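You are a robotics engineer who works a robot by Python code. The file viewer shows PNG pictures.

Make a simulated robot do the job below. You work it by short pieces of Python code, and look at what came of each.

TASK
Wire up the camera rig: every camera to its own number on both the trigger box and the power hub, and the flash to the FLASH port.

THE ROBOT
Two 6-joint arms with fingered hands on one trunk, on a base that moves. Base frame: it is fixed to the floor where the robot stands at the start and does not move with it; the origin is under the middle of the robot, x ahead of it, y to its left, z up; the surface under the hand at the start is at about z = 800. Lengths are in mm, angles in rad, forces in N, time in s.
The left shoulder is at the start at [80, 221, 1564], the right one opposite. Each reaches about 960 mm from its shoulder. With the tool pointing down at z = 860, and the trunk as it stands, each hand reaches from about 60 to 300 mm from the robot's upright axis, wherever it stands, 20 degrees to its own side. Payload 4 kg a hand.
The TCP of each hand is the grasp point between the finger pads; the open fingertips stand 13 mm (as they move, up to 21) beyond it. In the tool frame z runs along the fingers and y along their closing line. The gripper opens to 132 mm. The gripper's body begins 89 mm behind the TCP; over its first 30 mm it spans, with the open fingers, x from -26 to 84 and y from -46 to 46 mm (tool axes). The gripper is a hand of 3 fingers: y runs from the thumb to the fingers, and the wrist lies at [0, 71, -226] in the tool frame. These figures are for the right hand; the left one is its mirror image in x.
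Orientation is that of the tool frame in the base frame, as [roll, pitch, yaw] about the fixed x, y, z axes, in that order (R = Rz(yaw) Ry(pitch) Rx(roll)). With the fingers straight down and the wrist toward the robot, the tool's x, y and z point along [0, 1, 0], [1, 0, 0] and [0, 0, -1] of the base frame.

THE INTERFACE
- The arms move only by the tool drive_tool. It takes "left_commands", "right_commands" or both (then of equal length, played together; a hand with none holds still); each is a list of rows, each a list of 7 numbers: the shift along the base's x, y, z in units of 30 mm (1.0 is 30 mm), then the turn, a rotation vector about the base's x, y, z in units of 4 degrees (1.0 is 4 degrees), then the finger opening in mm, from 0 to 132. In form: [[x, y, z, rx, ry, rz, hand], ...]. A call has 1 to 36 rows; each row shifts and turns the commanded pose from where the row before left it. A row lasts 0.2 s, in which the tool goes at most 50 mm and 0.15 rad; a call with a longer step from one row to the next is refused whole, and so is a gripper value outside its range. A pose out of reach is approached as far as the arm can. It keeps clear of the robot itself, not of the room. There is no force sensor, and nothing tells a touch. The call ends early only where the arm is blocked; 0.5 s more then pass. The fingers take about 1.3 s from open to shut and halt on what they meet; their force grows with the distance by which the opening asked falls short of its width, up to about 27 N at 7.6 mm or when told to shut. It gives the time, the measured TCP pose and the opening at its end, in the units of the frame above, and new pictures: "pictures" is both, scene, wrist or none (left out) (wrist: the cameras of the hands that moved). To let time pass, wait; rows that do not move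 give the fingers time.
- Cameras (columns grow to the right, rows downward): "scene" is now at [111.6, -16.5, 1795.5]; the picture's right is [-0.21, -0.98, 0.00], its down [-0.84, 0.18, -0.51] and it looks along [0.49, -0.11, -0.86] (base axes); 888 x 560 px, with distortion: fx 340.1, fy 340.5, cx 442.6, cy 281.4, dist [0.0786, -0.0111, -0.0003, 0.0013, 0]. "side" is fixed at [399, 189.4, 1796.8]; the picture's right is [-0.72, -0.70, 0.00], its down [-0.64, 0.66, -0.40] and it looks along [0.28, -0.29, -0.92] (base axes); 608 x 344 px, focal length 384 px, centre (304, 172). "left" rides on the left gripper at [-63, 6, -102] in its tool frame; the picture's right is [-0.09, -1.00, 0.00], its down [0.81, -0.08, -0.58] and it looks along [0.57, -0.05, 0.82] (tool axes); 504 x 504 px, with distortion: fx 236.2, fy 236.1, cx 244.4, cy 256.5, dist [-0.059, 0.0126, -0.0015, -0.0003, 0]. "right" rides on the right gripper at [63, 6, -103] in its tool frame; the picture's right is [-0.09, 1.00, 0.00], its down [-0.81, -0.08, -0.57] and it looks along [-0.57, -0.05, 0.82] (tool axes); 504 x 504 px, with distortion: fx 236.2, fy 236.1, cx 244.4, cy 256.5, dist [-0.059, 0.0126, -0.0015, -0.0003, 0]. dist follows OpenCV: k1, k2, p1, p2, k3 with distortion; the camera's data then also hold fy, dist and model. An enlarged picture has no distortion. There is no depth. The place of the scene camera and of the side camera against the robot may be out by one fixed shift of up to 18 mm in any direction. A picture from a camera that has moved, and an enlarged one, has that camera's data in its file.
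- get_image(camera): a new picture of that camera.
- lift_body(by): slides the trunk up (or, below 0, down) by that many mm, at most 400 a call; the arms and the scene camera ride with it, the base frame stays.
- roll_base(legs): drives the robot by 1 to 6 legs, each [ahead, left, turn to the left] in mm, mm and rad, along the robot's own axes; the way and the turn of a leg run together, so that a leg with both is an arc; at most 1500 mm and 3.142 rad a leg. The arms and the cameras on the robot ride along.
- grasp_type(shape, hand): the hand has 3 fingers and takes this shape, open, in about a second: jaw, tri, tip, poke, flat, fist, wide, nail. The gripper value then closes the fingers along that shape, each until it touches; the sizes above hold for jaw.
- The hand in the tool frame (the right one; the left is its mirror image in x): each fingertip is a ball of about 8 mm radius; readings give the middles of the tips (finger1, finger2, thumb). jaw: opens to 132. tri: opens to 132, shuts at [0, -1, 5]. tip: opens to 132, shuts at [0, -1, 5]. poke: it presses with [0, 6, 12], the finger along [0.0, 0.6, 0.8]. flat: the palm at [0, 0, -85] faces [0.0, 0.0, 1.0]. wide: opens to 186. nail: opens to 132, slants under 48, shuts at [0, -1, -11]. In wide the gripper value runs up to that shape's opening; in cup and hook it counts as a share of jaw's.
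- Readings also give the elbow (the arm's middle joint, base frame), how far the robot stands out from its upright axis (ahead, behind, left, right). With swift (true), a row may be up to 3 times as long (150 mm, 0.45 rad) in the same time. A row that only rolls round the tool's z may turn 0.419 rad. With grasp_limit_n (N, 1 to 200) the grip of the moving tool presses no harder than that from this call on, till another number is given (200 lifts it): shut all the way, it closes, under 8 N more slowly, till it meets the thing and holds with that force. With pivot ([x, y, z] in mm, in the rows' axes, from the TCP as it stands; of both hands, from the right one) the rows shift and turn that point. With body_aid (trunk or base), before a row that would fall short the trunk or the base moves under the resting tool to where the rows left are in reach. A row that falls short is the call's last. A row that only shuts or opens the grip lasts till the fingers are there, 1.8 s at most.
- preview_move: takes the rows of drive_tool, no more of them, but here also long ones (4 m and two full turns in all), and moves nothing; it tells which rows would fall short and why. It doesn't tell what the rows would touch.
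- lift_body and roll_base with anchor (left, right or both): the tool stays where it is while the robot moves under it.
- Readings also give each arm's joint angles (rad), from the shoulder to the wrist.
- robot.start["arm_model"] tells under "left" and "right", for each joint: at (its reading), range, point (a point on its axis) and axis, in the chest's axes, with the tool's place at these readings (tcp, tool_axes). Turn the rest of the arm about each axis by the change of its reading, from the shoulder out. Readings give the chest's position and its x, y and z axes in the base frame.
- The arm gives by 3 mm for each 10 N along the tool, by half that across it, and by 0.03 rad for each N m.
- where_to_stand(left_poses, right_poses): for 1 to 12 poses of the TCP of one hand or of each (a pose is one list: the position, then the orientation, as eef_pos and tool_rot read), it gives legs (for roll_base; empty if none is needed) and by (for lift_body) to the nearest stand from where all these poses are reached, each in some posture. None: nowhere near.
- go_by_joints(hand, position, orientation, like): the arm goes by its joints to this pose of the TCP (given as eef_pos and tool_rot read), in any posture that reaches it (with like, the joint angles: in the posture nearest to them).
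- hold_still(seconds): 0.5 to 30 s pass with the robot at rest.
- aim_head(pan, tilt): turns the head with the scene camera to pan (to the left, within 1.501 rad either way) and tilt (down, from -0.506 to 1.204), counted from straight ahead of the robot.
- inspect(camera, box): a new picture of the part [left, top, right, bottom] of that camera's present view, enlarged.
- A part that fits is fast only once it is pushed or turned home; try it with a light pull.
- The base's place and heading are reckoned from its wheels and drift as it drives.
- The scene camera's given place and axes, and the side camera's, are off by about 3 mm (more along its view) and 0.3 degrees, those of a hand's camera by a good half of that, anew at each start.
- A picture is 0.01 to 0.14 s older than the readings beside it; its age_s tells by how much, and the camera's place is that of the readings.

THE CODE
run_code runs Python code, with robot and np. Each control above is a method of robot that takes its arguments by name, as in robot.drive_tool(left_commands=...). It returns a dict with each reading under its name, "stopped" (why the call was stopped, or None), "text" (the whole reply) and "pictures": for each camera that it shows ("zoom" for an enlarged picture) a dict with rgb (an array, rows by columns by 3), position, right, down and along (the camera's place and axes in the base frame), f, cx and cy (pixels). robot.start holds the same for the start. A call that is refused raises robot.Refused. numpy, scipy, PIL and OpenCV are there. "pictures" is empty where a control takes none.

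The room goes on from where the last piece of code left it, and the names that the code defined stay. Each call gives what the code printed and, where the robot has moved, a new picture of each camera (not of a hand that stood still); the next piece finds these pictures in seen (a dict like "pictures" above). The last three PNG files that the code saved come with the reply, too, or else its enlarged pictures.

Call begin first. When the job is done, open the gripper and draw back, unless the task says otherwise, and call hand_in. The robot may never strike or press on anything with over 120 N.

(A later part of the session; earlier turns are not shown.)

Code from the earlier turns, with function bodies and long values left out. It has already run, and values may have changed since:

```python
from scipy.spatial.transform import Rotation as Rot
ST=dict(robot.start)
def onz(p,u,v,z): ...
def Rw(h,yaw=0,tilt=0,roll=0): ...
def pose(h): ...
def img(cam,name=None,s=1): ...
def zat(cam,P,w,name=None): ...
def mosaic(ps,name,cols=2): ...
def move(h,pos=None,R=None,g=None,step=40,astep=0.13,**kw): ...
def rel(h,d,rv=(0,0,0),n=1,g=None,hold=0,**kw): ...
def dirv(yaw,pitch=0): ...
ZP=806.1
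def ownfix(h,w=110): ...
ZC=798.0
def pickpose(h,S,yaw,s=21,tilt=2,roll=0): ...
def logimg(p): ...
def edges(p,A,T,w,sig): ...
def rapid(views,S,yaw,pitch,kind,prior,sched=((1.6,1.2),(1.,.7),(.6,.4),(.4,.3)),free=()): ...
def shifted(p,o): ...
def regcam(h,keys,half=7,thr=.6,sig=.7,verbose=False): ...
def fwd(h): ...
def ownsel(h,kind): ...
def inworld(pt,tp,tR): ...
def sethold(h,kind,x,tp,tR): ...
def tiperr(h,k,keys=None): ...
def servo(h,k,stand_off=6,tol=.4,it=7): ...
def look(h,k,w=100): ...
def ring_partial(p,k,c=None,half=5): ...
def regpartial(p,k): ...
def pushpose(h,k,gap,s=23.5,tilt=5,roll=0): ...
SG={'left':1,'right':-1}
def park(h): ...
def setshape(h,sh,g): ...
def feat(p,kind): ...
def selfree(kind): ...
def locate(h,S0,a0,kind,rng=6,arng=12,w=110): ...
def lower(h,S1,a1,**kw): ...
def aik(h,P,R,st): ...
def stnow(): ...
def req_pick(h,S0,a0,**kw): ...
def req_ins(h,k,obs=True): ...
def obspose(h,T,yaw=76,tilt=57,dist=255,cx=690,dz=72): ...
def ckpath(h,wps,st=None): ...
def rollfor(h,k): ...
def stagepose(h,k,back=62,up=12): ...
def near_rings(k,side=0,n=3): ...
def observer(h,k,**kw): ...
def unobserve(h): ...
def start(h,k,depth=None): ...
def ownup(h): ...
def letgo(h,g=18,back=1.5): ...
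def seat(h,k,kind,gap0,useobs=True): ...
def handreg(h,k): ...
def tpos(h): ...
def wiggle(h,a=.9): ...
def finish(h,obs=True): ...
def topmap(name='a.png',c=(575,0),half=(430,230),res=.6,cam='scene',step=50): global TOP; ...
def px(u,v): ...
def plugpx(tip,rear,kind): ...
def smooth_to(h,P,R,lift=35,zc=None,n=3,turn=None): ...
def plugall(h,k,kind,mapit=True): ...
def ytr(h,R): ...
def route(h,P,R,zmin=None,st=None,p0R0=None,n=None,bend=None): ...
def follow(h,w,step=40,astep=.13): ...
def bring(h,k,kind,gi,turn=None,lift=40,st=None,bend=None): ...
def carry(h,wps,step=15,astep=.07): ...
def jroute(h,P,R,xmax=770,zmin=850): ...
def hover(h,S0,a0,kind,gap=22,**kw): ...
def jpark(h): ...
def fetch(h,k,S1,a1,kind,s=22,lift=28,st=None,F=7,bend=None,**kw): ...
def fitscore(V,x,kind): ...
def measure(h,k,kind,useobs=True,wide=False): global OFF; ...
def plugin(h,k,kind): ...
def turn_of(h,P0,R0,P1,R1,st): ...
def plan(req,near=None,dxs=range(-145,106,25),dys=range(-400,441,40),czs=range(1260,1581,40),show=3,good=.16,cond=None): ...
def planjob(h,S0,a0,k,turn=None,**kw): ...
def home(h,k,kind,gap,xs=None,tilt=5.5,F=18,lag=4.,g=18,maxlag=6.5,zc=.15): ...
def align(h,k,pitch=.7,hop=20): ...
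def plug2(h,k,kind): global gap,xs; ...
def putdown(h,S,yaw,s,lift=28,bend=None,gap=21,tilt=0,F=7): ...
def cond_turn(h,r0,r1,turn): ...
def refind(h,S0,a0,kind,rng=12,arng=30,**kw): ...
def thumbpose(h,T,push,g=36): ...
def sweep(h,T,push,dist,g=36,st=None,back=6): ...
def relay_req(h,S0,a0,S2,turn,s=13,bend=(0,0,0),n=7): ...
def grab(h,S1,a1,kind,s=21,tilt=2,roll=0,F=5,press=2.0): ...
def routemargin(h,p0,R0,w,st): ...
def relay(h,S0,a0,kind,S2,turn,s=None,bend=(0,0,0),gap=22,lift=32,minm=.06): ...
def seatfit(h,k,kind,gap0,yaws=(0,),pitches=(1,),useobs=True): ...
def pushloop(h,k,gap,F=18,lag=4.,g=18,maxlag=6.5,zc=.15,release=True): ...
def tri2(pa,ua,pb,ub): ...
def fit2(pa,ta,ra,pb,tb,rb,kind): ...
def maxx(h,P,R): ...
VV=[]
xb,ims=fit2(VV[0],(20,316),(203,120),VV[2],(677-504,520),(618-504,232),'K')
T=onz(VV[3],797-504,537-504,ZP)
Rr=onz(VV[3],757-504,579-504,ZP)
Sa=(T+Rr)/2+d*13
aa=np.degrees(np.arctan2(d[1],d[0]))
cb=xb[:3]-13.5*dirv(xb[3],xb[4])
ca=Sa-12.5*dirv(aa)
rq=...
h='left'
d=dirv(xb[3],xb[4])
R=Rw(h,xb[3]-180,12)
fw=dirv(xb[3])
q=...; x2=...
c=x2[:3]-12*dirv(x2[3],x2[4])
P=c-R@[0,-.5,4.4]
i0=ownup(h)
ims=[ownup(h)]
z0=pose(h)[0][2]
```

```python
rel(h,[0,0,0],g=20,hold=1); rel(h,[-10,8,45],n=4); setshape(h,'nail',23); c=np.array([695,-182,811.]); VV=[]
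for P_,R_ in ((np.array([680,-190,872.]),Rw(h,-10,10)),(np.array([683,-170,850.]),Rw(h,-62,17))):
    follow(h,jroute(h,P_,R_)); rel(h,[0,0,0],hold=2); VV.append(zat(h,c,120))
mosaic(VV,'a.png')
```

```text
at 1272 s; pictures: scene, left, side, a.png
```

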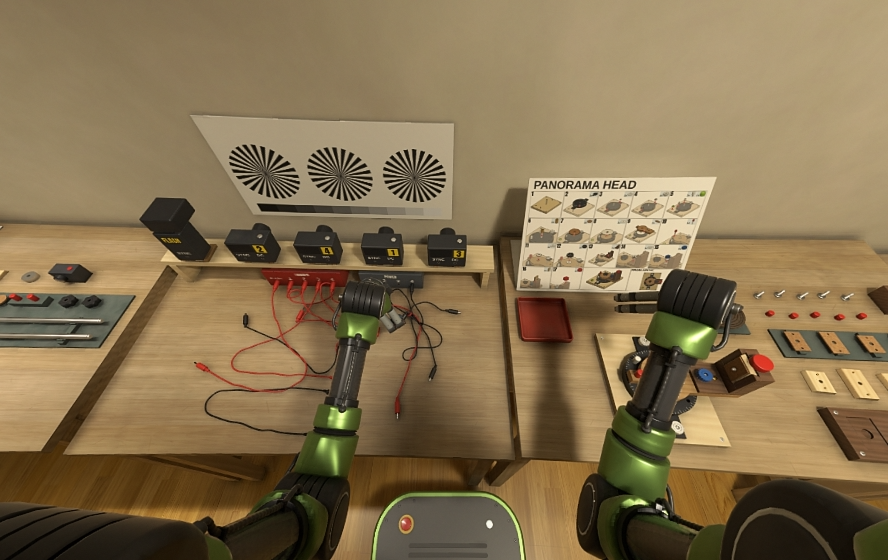

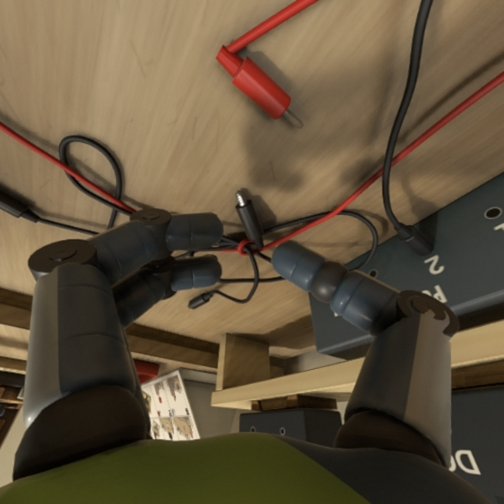

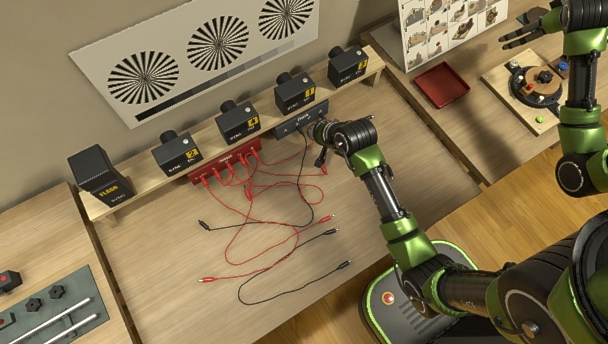

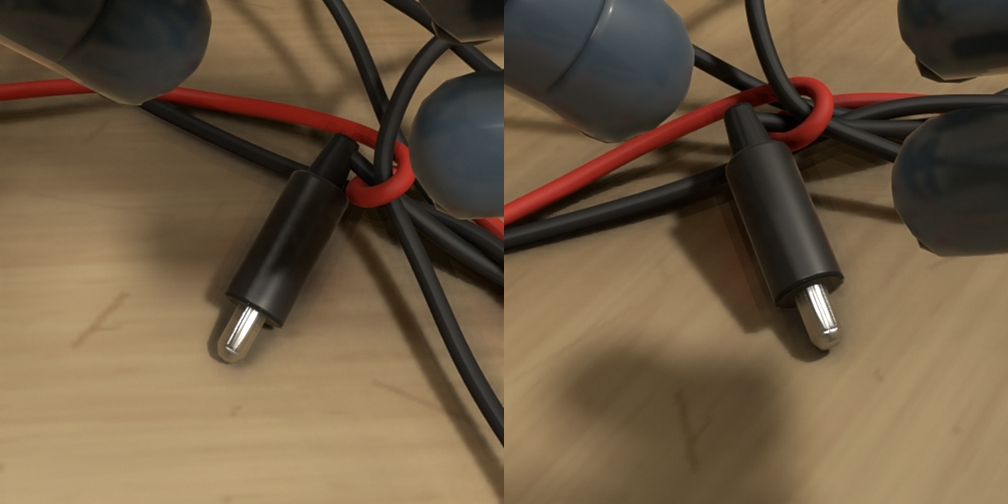

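```python
xb,ims=fit2(VV[0],(227,358),(348,140),VV[1],(829-504,346),(736-504,108),'K')
yh=xb[3]-180-19; R=Rw(h,yh,16,1.5); c=xb[:3]-10.5*dirv(xb[3],xb[4]); P=c-R@[0,-.3,-7.0]+2.*dirv(yh-90); print(ZC,P[2]); P[2]=ZC+17*np.sin(np.radians(16))+.3; fw=dirv(xb[3]-8)
move(h,P+[0,0,20]+14*fw,R,g=24,step=15); rel(h,[0,0,0],hold=2); rel(h,P+14*fw+[0,0,1]-tpos(h),n=4,hold=2); i0=ownup(h)
for i in range(2):
    e=P+[0,0,.5]-tpos(h)
    if i>0 and np.linalg.norm(e)<.8: break
    rel(h,e,n=4 if i==0 else 1,hold=3)
print(P-tpos(h)); mosaic(ims+[i0,ownup(h)],'a.png',2)
```

```text
[ 679.67 -177.47  802.66] [ 714.89 -201.67  817.17] 0.15577664725763177 0.5034237099749753 45.128293746503225 145.5154093631511 -18.754833903950292
[ 686.68 -182.23  806.07  145.53  -18.64] 0.8818181818181818 [0.98 0.99]
798.0 802.6942426393265
[-0.48 -0.59  0.1 ]
at 1277 s; pictures: scene, left, side, a.png
```

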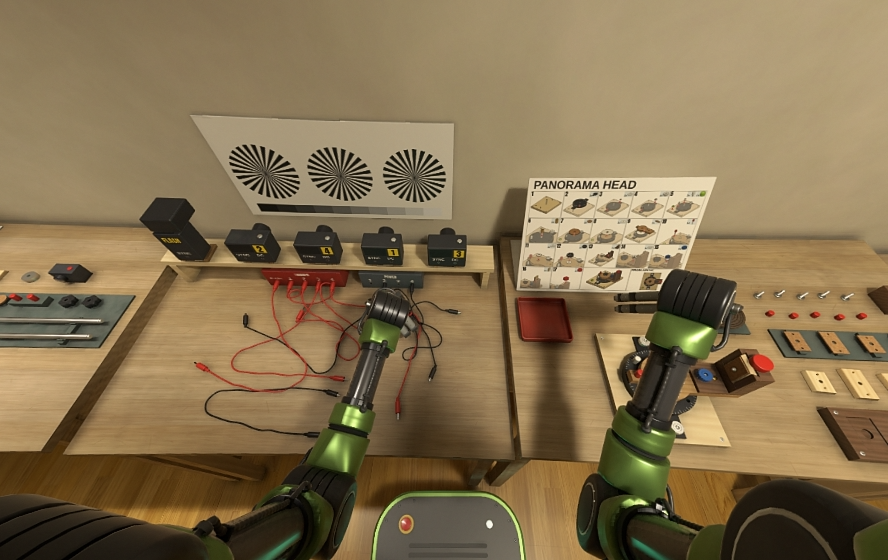

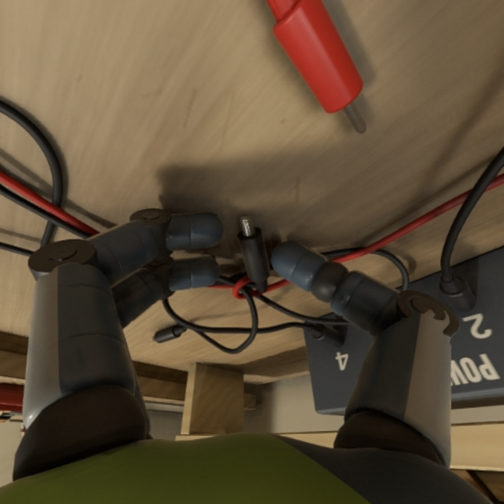

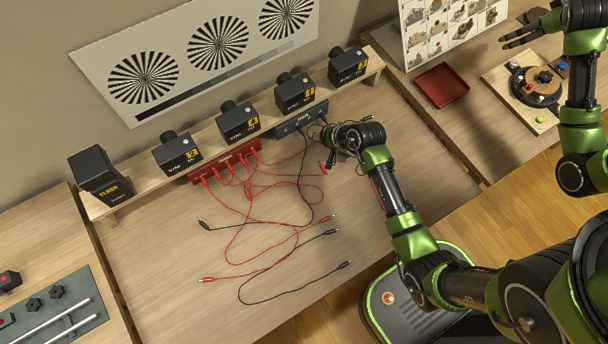

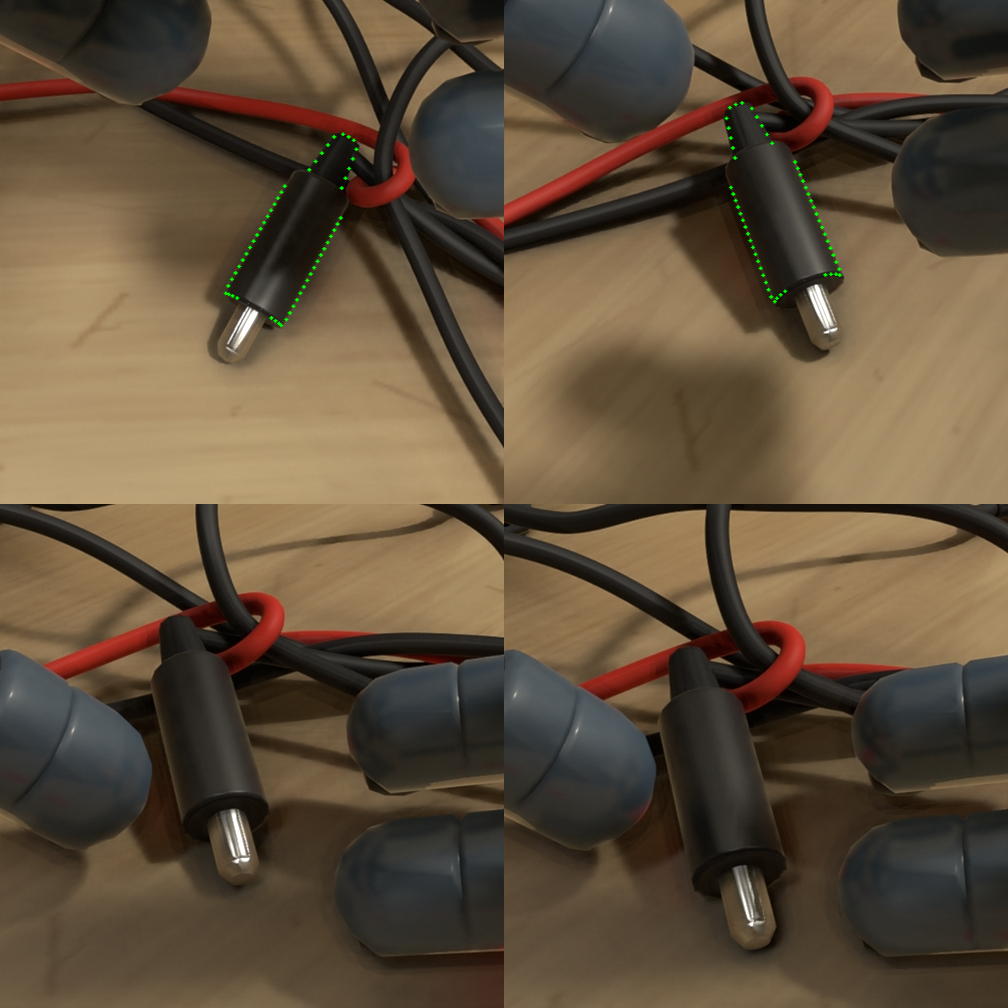

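```python
rel(h,2.5*dirv(yh+90)+2.5*dirv(yh),n=2,hold=2); rel(h,[0,0,-1.8],hold=3); print(tpos(h)-P); i0=ownup(h)
rel(h,[0,0,0],g=0,grasp_limit_n=5,hold=1); i1=ownup(h); print(ST[h+'_finger_gap'])
rel(h,[-3,1,9],n=2,hold=2); print(ST[h+'_finger_gap']); mosaic([i0,i1,ownup(h)],'a.png',3)
```

```text
[ 4.17 -0.62 -1.53]
7.1
6.5
at 1282 s; pictures: scene, left, side, a.png
```

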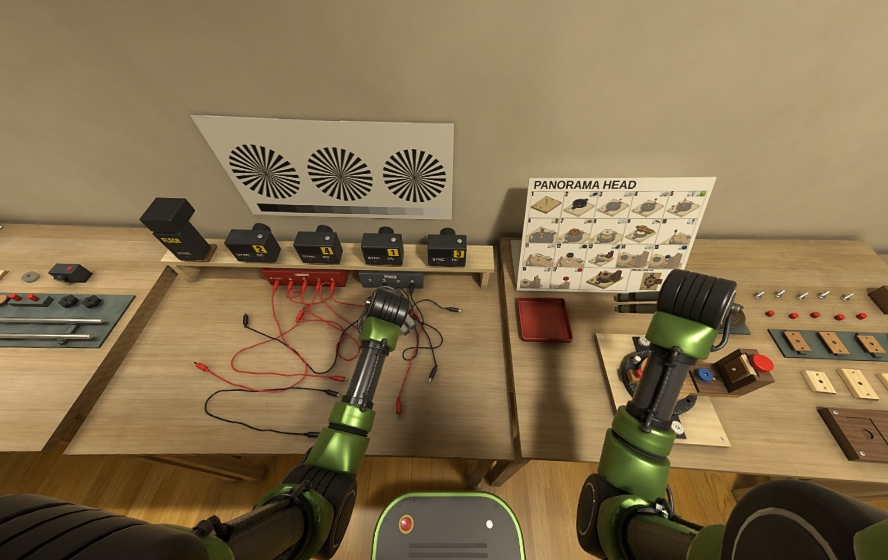

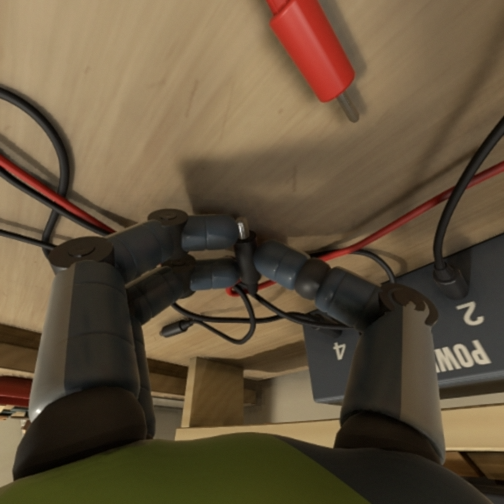

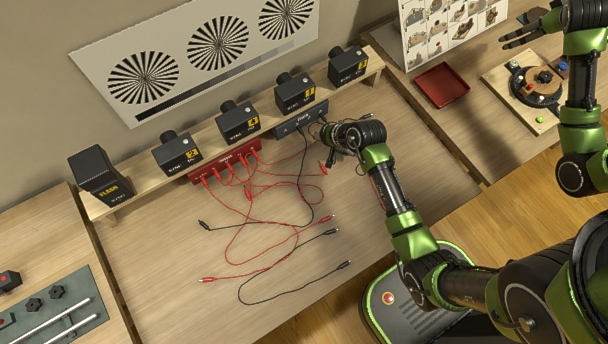

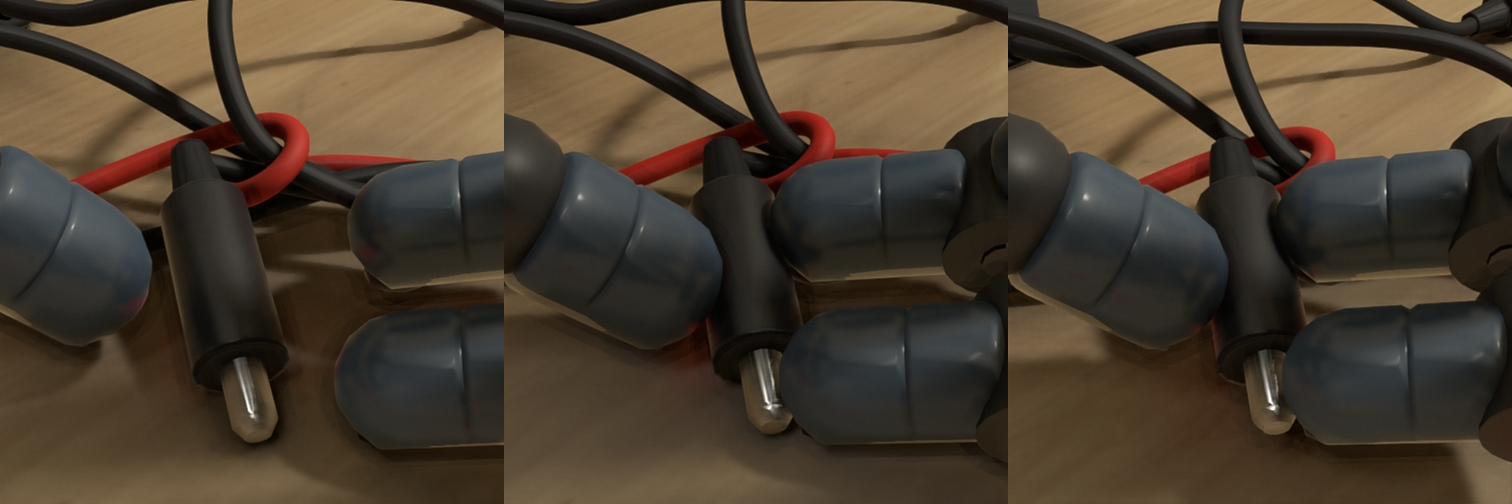

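```python
rel(h,[0,0,0],g=0,grasp_limit_n=7); ims=[]
ok=carry(h,[(np.array([672,-176,815.]),Rw(h,-52,10)),(np.array([648,-166,808.]),Rw(h,-48,0)),(np.array([640,-162,799.5]),Rw(h,-48,0))],step=8); ims.append(ownup(h))
rel(h,[0,0,0],g=22,hold=2); rel(h,[0,0,22],n=3,hold=3); ims+= [ownup(h),img(h)]; mosaic(ims,'a.png',3)
```

```text
carried to [ 640.91 -162.52  799.9 ] 6.0
at 1292 s; pictures: scene, left, side, a.png
```

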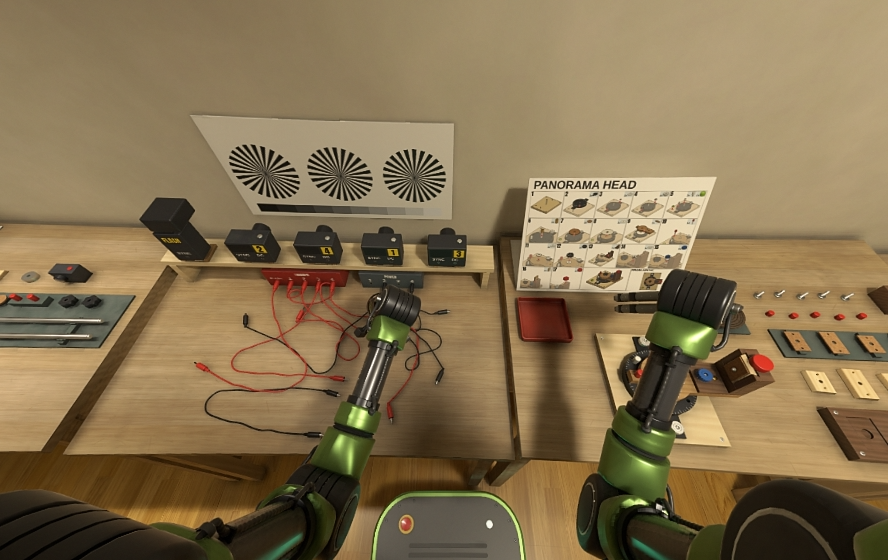

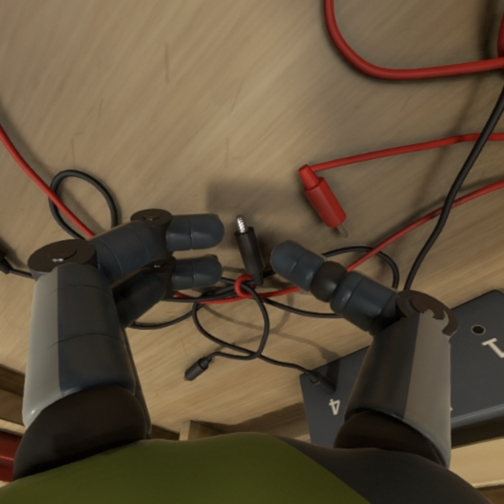

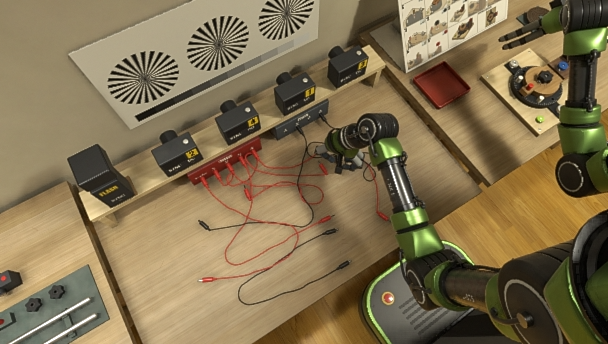

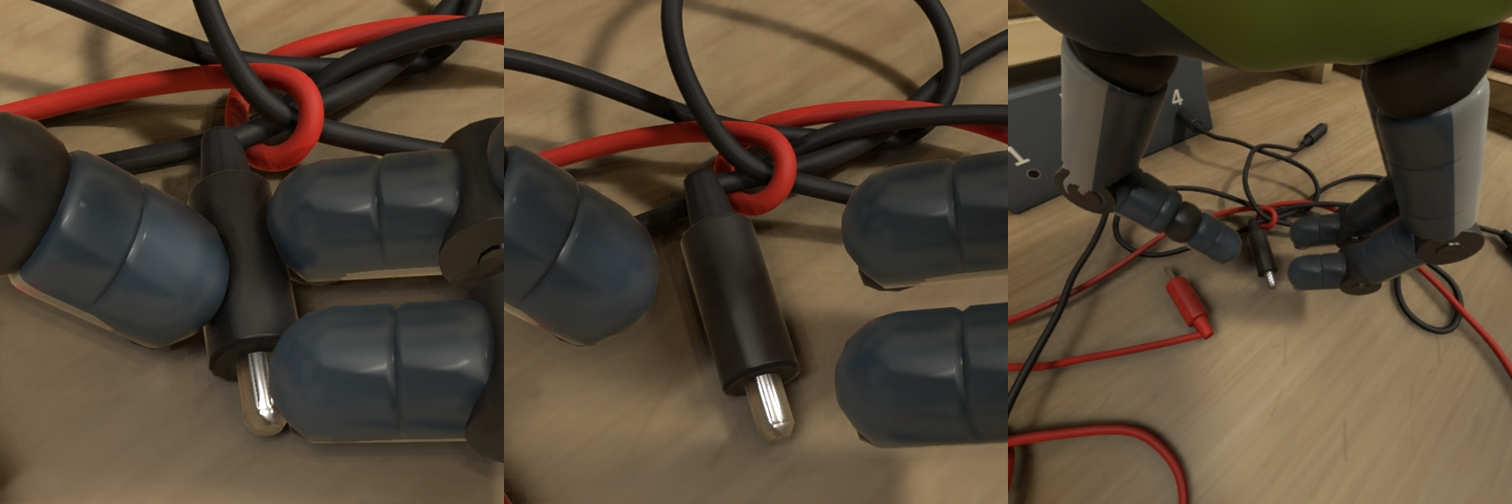

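```python
c=np.array([648,-170,811.]); rel(h,[-6,5,14],n=2,hold=2); pb=zat(h,c,120)
move(h,np.array([635,-178,868.]),Rw(h,0,12)); rel(h,[0,0,0],hold=2); pa=zat(h,c,120); VV=[pa,pb]; mosaic(VV,'a.png')
```

```text
at 1296 s; pictures: scene, left, side, a.png
```

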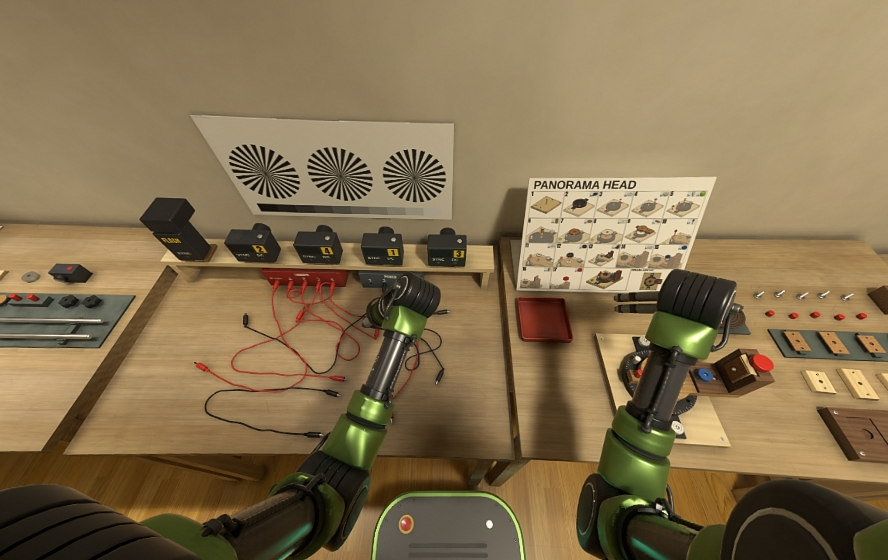

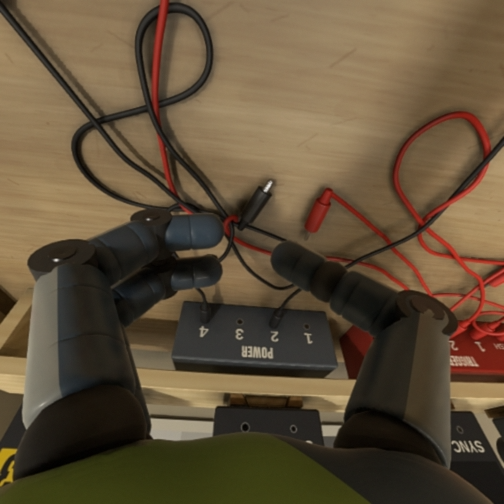

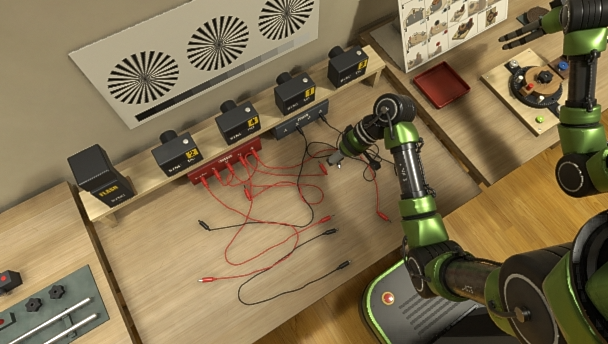

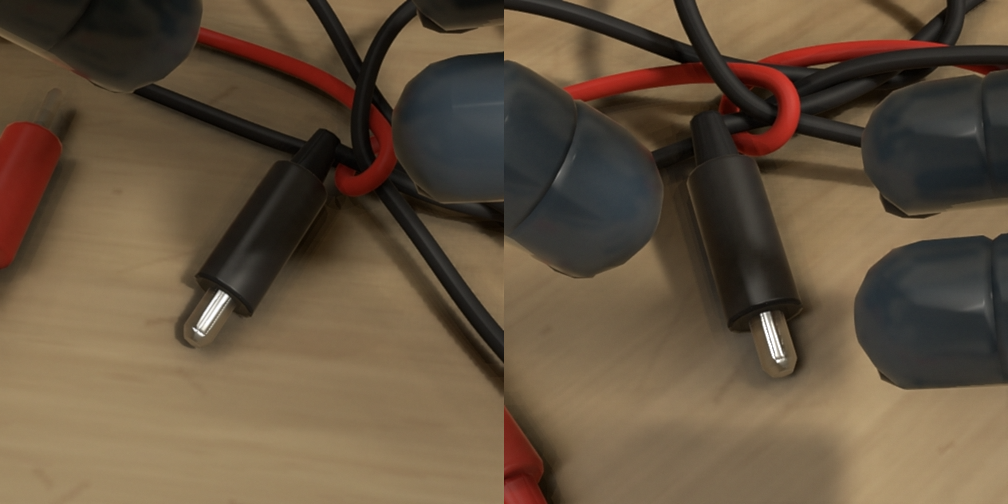

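```python
xb,ims=fit2(VV[0],(193,343),(327,135),VV[1],(783-504,373),(706-504,117),'K')
def tiltpose(h,x,s=12.5,rev=False,yawoff=0,tilt=None,side=0):
    t=(abs(x[4])-2.5 if tilt is None else abs(tilt)); yh=x[3]+(180 if rev else 0)+yawoff; R=Rw(h,yh,t if rev else -t,1.5*SG[h])
    c=x[:3]-s*dirv(x[3],x[4]); P=c-R@[0,-.3,-7.0]+side*dirv(yh-90*SG[h]); P[2]=ZC+17*np.sin(np.radians(t))-.2; return P,R
P,R=tiltpose(h,xb,13.,True,-8,side=.5); fw=dirv(xb[3]-4)
move(h,P+[0,0,22]+10*fw,R,g=22,step=15); rel(h,[0,0,0],hold=2); rel(h,P+10*fw+[0,0,1.2]-tpos(h),n=4,hold=2); i0=ownup(h)
for i in range(2):
    e=P+[0,0,.8]-tpos(h)
    if i>0 and np.linalg.norm(e)<.8: break
    rel(h,e,n=4 if i==0 else 1,hold=3)
print(P-tpos(h)); mosaic(ims+[i0,ownup(h)],'a.png',2)
```

```text
[ 633.69 -161.45  801.81] [ 673.35 -180.69  812.06] 0.6077809678115329 0.5230286810415121 45.260162891341956 154.1165365366235 -13.088188347860505
[ 642.27 -165.49  803.73  153.64  -12.98] 0.9272727272727272 [0.97 0.97]
[-0.65 -0.02 -1.01]
at 1301 s; pictures: scene, left, side, a.png
```

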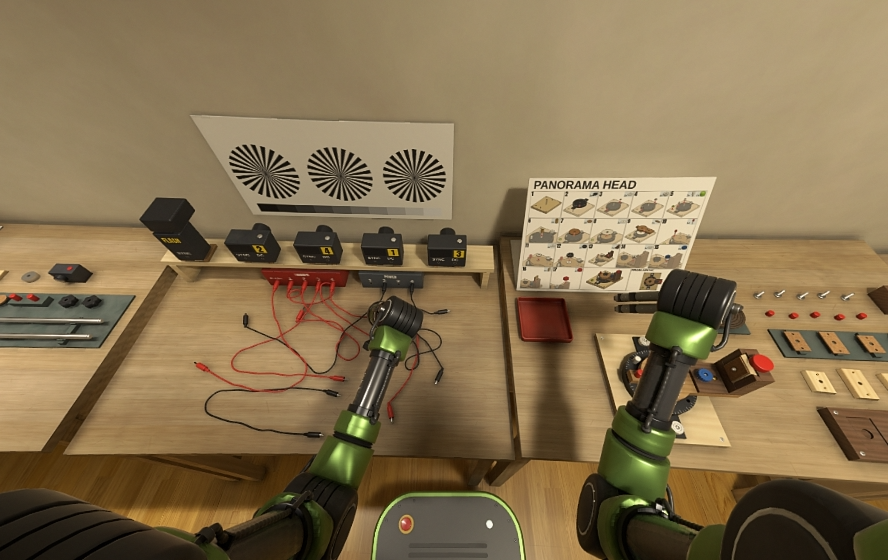

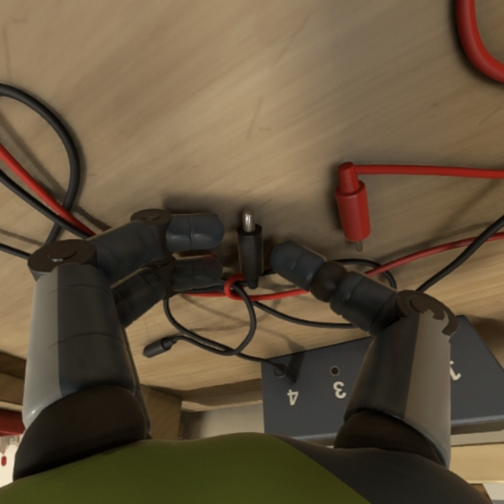

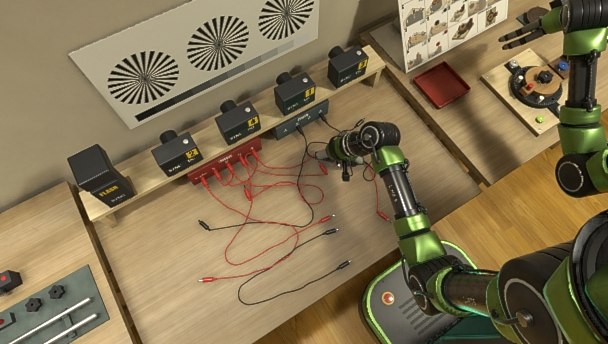

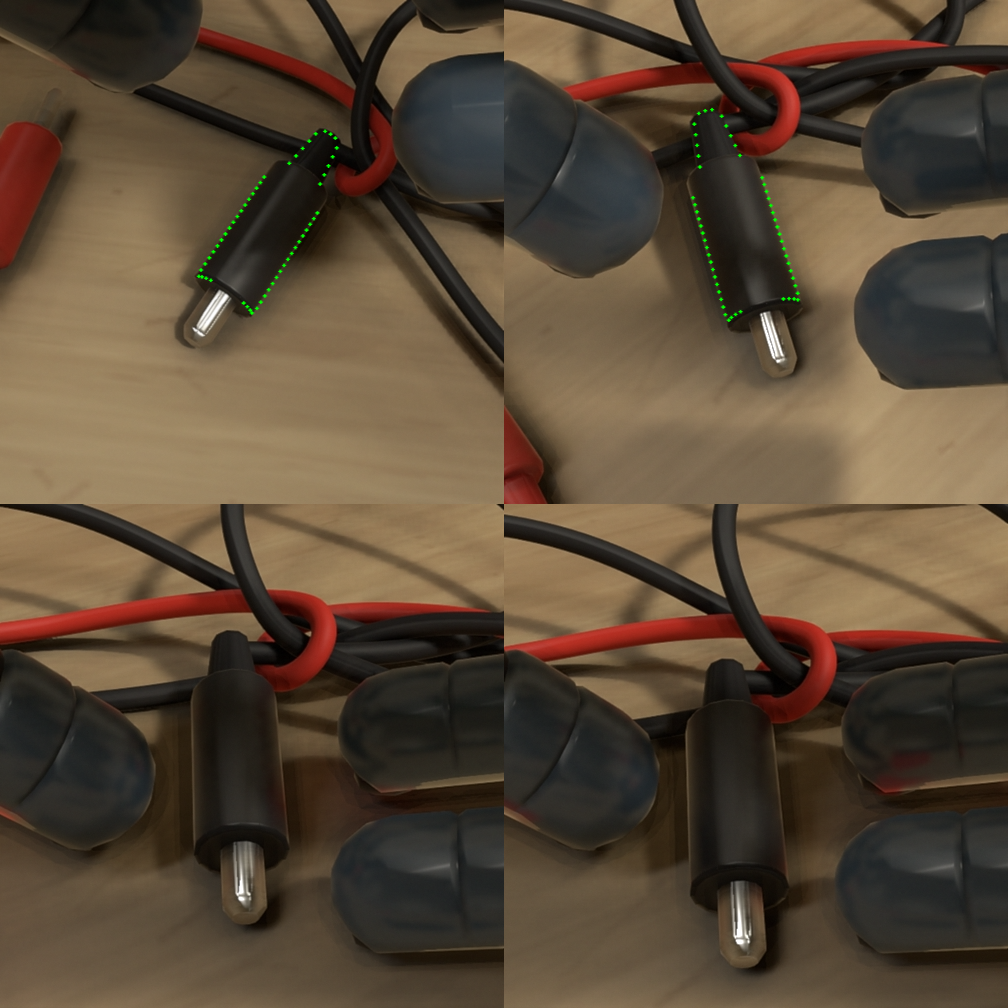

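```python
yh=ytr(h,R)[0]; rel(h,1.*dirv(yh+90)+1.*dirv(yh)+[0,0,-2.4],hold=3); print(tpos(h)-P)
rel(h,[0,0,0],g=0,grasp_limit_n=5,hold=1); print(ST[h+'_finger_gap']); rel(h,[-3,2,10],n=2,hold=2); rel(h,[0,0,0],g=0,grasp_limit_n=8); print(ST[h+'_finger_gap']); i0=ownup(h)
move(h,np.array([648,-160,818.]),Rw(h,-55,16),step=8,astep=.06); print(ST[h+'_finger_gap']); i1=ownup(h)
pk=zat('scene',np.array([715,-300,806.]),60); mosaic([i0,i1,pk],'a.png',3)
```

```text
[ 1.08  1.72 -1.08]
7.7
6.2
6.2
at 1310 s; pictures: scene, left, side
```

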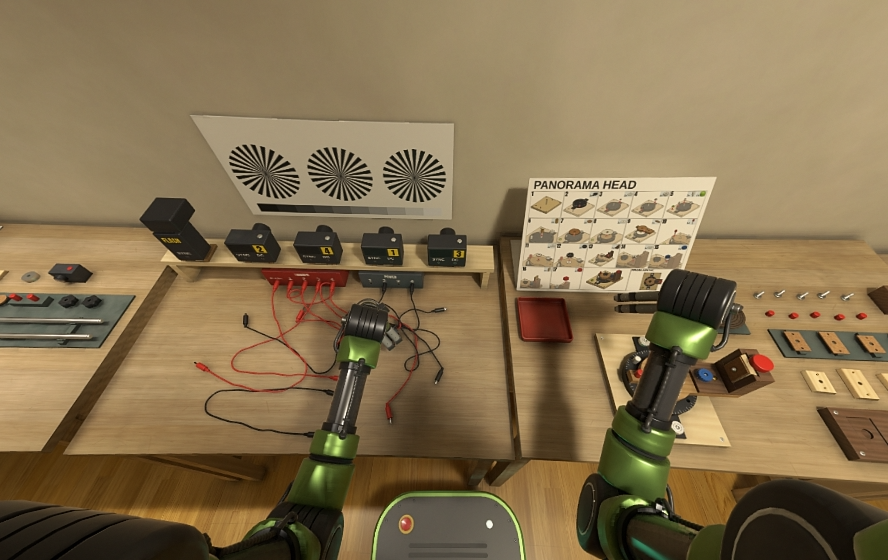

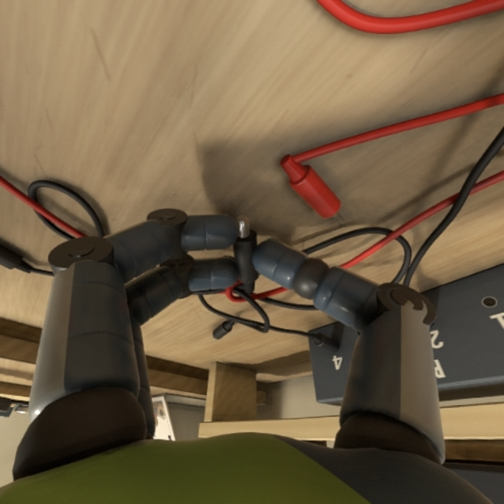

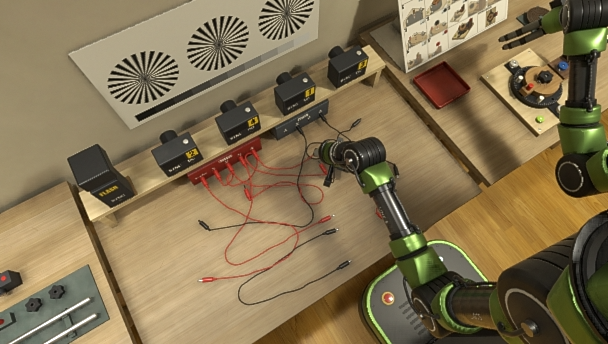

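```python
pk=zat('scene',np.array([715,-300,806.]),60); mosaic([ownup('left'),pk],'b.png',2)
```

```text
at 1311 s; pictures: b.png
```

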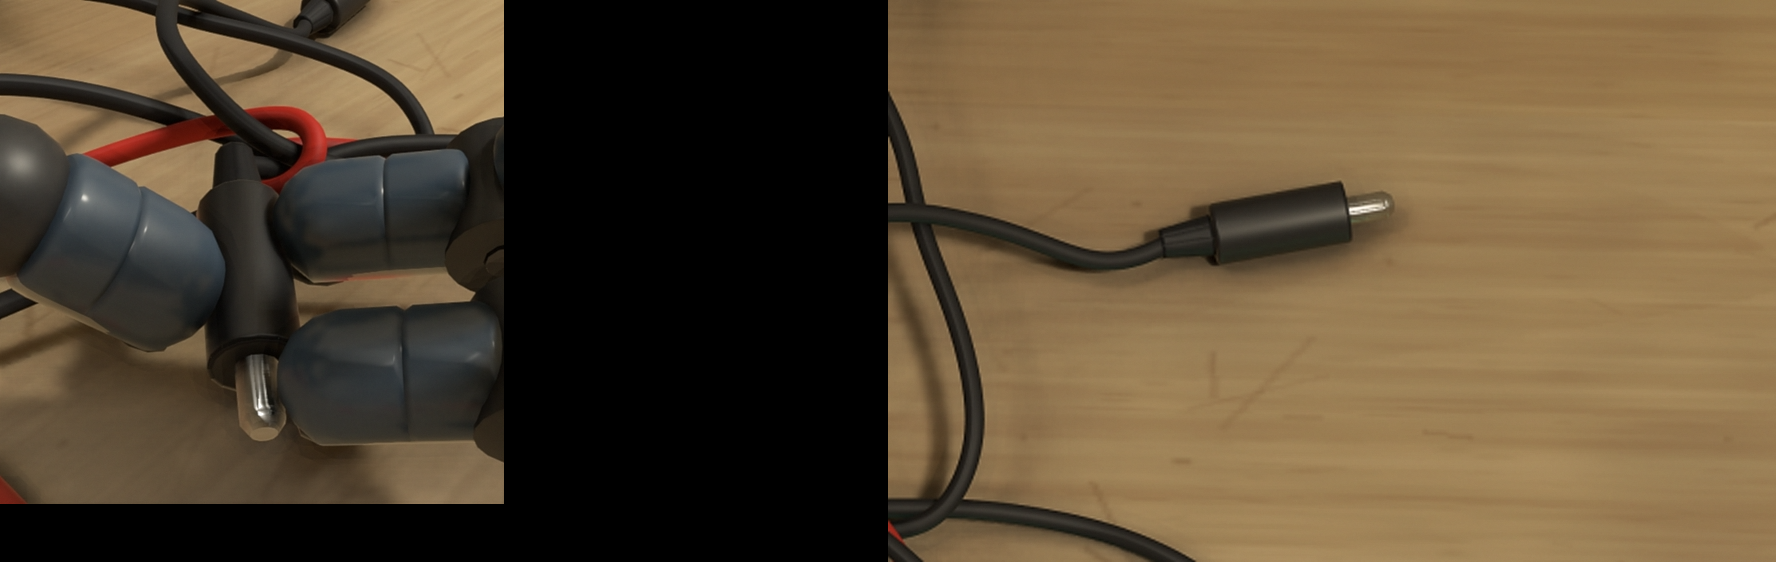

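```python
T=onz(pk,1393-888,203,ZP); Rr=onz(pk,1161-888,243,ZP); d=(T-Rr)/np.linalg.norm(T-Rr); Sa=(T+Rr)/2+d*13; aa=np.degrees(np.arctan2(d[1],d[0])); print(Sa,aa)
h='right'
def revpose(h,S,a,s=12.5,yawoff=0):
    c=np.array([S[0],S[1],0.])-s*dirv(a); return pickpose(h,c,a+180+yawoff,s=0,tilt=0)
for yo in(0,-6,-12):
    P,R=revpose(h,Sa,aa,yawoff=yo); print(yo,aik(h,P,R,stnow()))
P,R=revpose(h,Sa,aa,yawoff=-6); w=jroute(h,P+[0,-30,70],R)+[(P+[0,0,36],R)]; print(ckpath(h,w),[np.round(a).tolist() for a,b in w])
```

```text
[ 729.82 -303.43  806.1 ] -78.27721056878264
0 (np.float64(0.1785666257037839), array([-0.46,  0.41,  0.  ,  1.19, -0.2 , -0.93, -2.82]))
-6 (np.float64(0.32120651696868663), array([-0.47,  0.42,  0.  ,  1.18, -0.29, -0.96, -2.68]))
-12 (np.float64(0.4291668818467514), array([-0.49,  0.43,  0.  ,  1.17, -0.37, -0.99, -2.54]))
(0.2, array([-0.47,  0.41,  0.  ,  1.29, -0.27, -1.06, -2.71])) [[668.0, -679.0, 981.0], [701.0, -614.0, 955.0], [723.0, -544.0, 931.0], [713.0, -471.0, 909.0], [705.0, -397.0, 888.0], [727.0, -321.0, 868.0], [727.0, -291.0, 834.0]]
at 1311 s; pictures: none, as the robot has not moved
```

```python
setshape(h,'nail',21); follow(h,w); rel(h,[0,0,0],hold=2)
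S1,a1,sc,p,im=locate(h,Sa,aa,'K',rng=8); print(S1,a1,sc)
def grabrev(h,S1,a1,kind,s=12.5,F=5,press=2.,yawoff=0):
    ims=[]; P,R=revpose(h,S1,a1,s,yawoff); move(h,P+[0,0,14],R,step=15); rel(h,[0,0,0],hold=2)
    for i in range(5):
        S1,a1,sc,p,im=locate(h,S1,a1,kind,2,6); P,R=revpose(h,S1,a1,s,yawoff); d=P-p['tp']
        rv=np.degrees(Rot.from_matrix(R@p['tR'].T).as_rotvec()); print('grab',S1,round(a1,1),round(sc,2),d)
        if i==0: ims.append(im)
        if i>0 and np.linalg.norm(d[:2])<1.1 and np.linalg.norm(rv)<2 or i==4: break
        rel(h,d+[0,0,4],rv,n=max(2,int(np.linalg.norm(rv)/6)+1),hold=3)
    rel(h,[d[0]*.7,d[1]*.7,d[2]-press],n=2,hold=3); print('down',pose(h)[0])
    rel(h,[0,0,0],g=0,grasp_limit_n=F,hold=1); ims.append(ownfix(h))
    rel(h,[0,0,16],n=3,hold=2); ims.append(ownfix(h)); print('gap',ST[h+'_finger_gap'])
    return ims
if sc>.8: gi=grabrev(h,S1,a1,'K',s=13,yawoff=-2); mosaic([im]+gi,'a.png',2)
else: mosaic([im,img(h)],'a.png')
```

```text
[ 728.61 -300.95  806.1 ] -78.0312467078621 0.9454545454545454
grab [ 729.55 -301.35  806.1 ] -77.7 0.82 [ -1.03   0.34 -13.91]
grab [ 729.78 -300.92  806.1 ] -78.1 0.87 [ 0.06 -0.28 -3.93]
down [ 727.65 -287.15  797.8 ]
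gap 7.6
at 1326 s; pictures: scene, right, side, a.png
```

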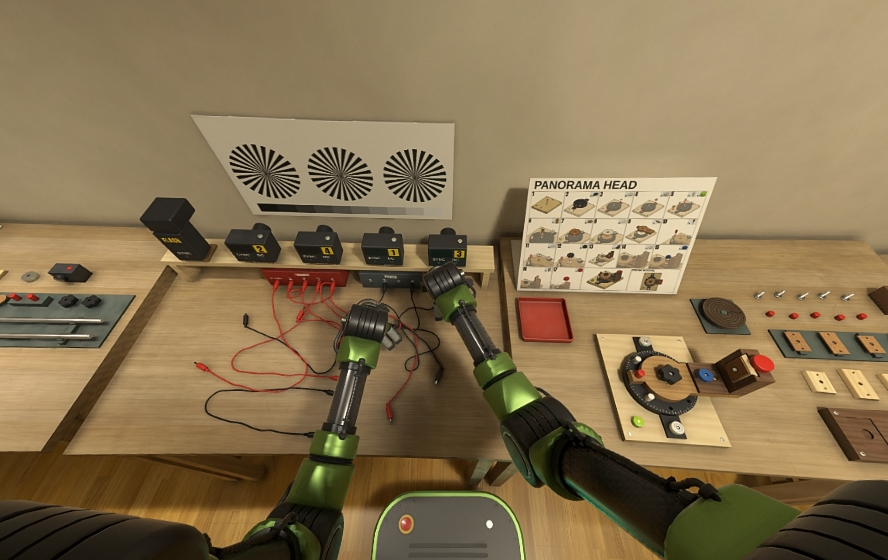

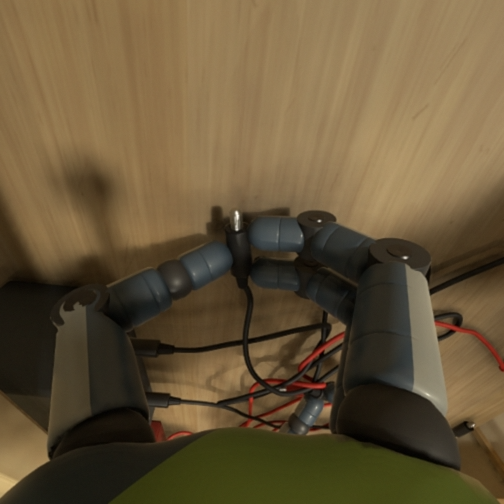

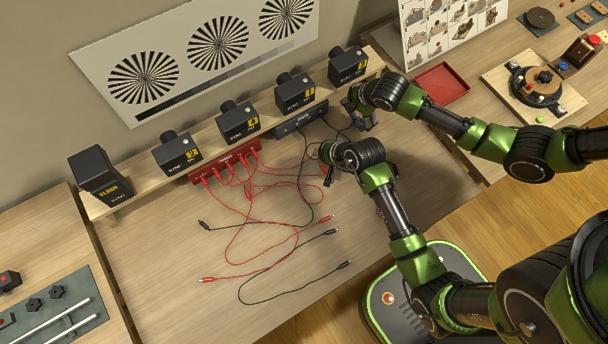

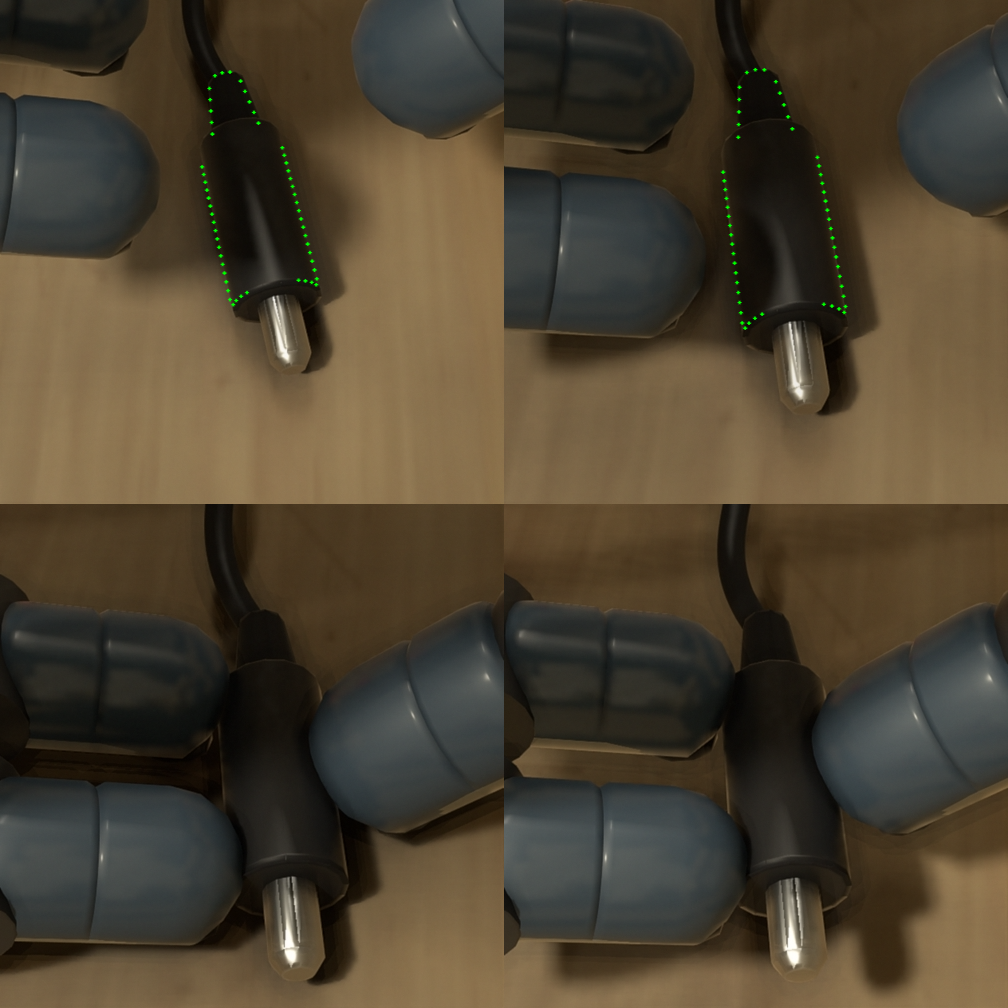

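```python
rel('right',[0,0,0],g=0,grasp_limit_n=10); rel('left',[0,0,0],g=0,grasp_limit_n=10)
move('left',np.array([655,-160,818.]),Rw('left',-72,6),step=8,astep=.06)
ims=[]
def gaps(): return ST['left_finger_gap'],ST['right_finger_gap']
for y in (-315,-340,-365):
    move('right',np.array([718+(y+315)*.1,y,820.]),Rw('right',97,0),step=6); rel('right',[0,0,0],hold=1); print(gaps())
    ims+=[zat('left',np.array([672,-205,818.]),200),zat('side',np.array([680,-260,815.]),150)]
    if min(gaps())<3: break
mosaic(ims[0::2]+ims[1::2],'c.png',3)
```

```text
(5.8, 6.8)
(6.0, 6.7)
(6.0, 6.7)
at 1336 s; pictures: scene, right, left, side, c.png
```

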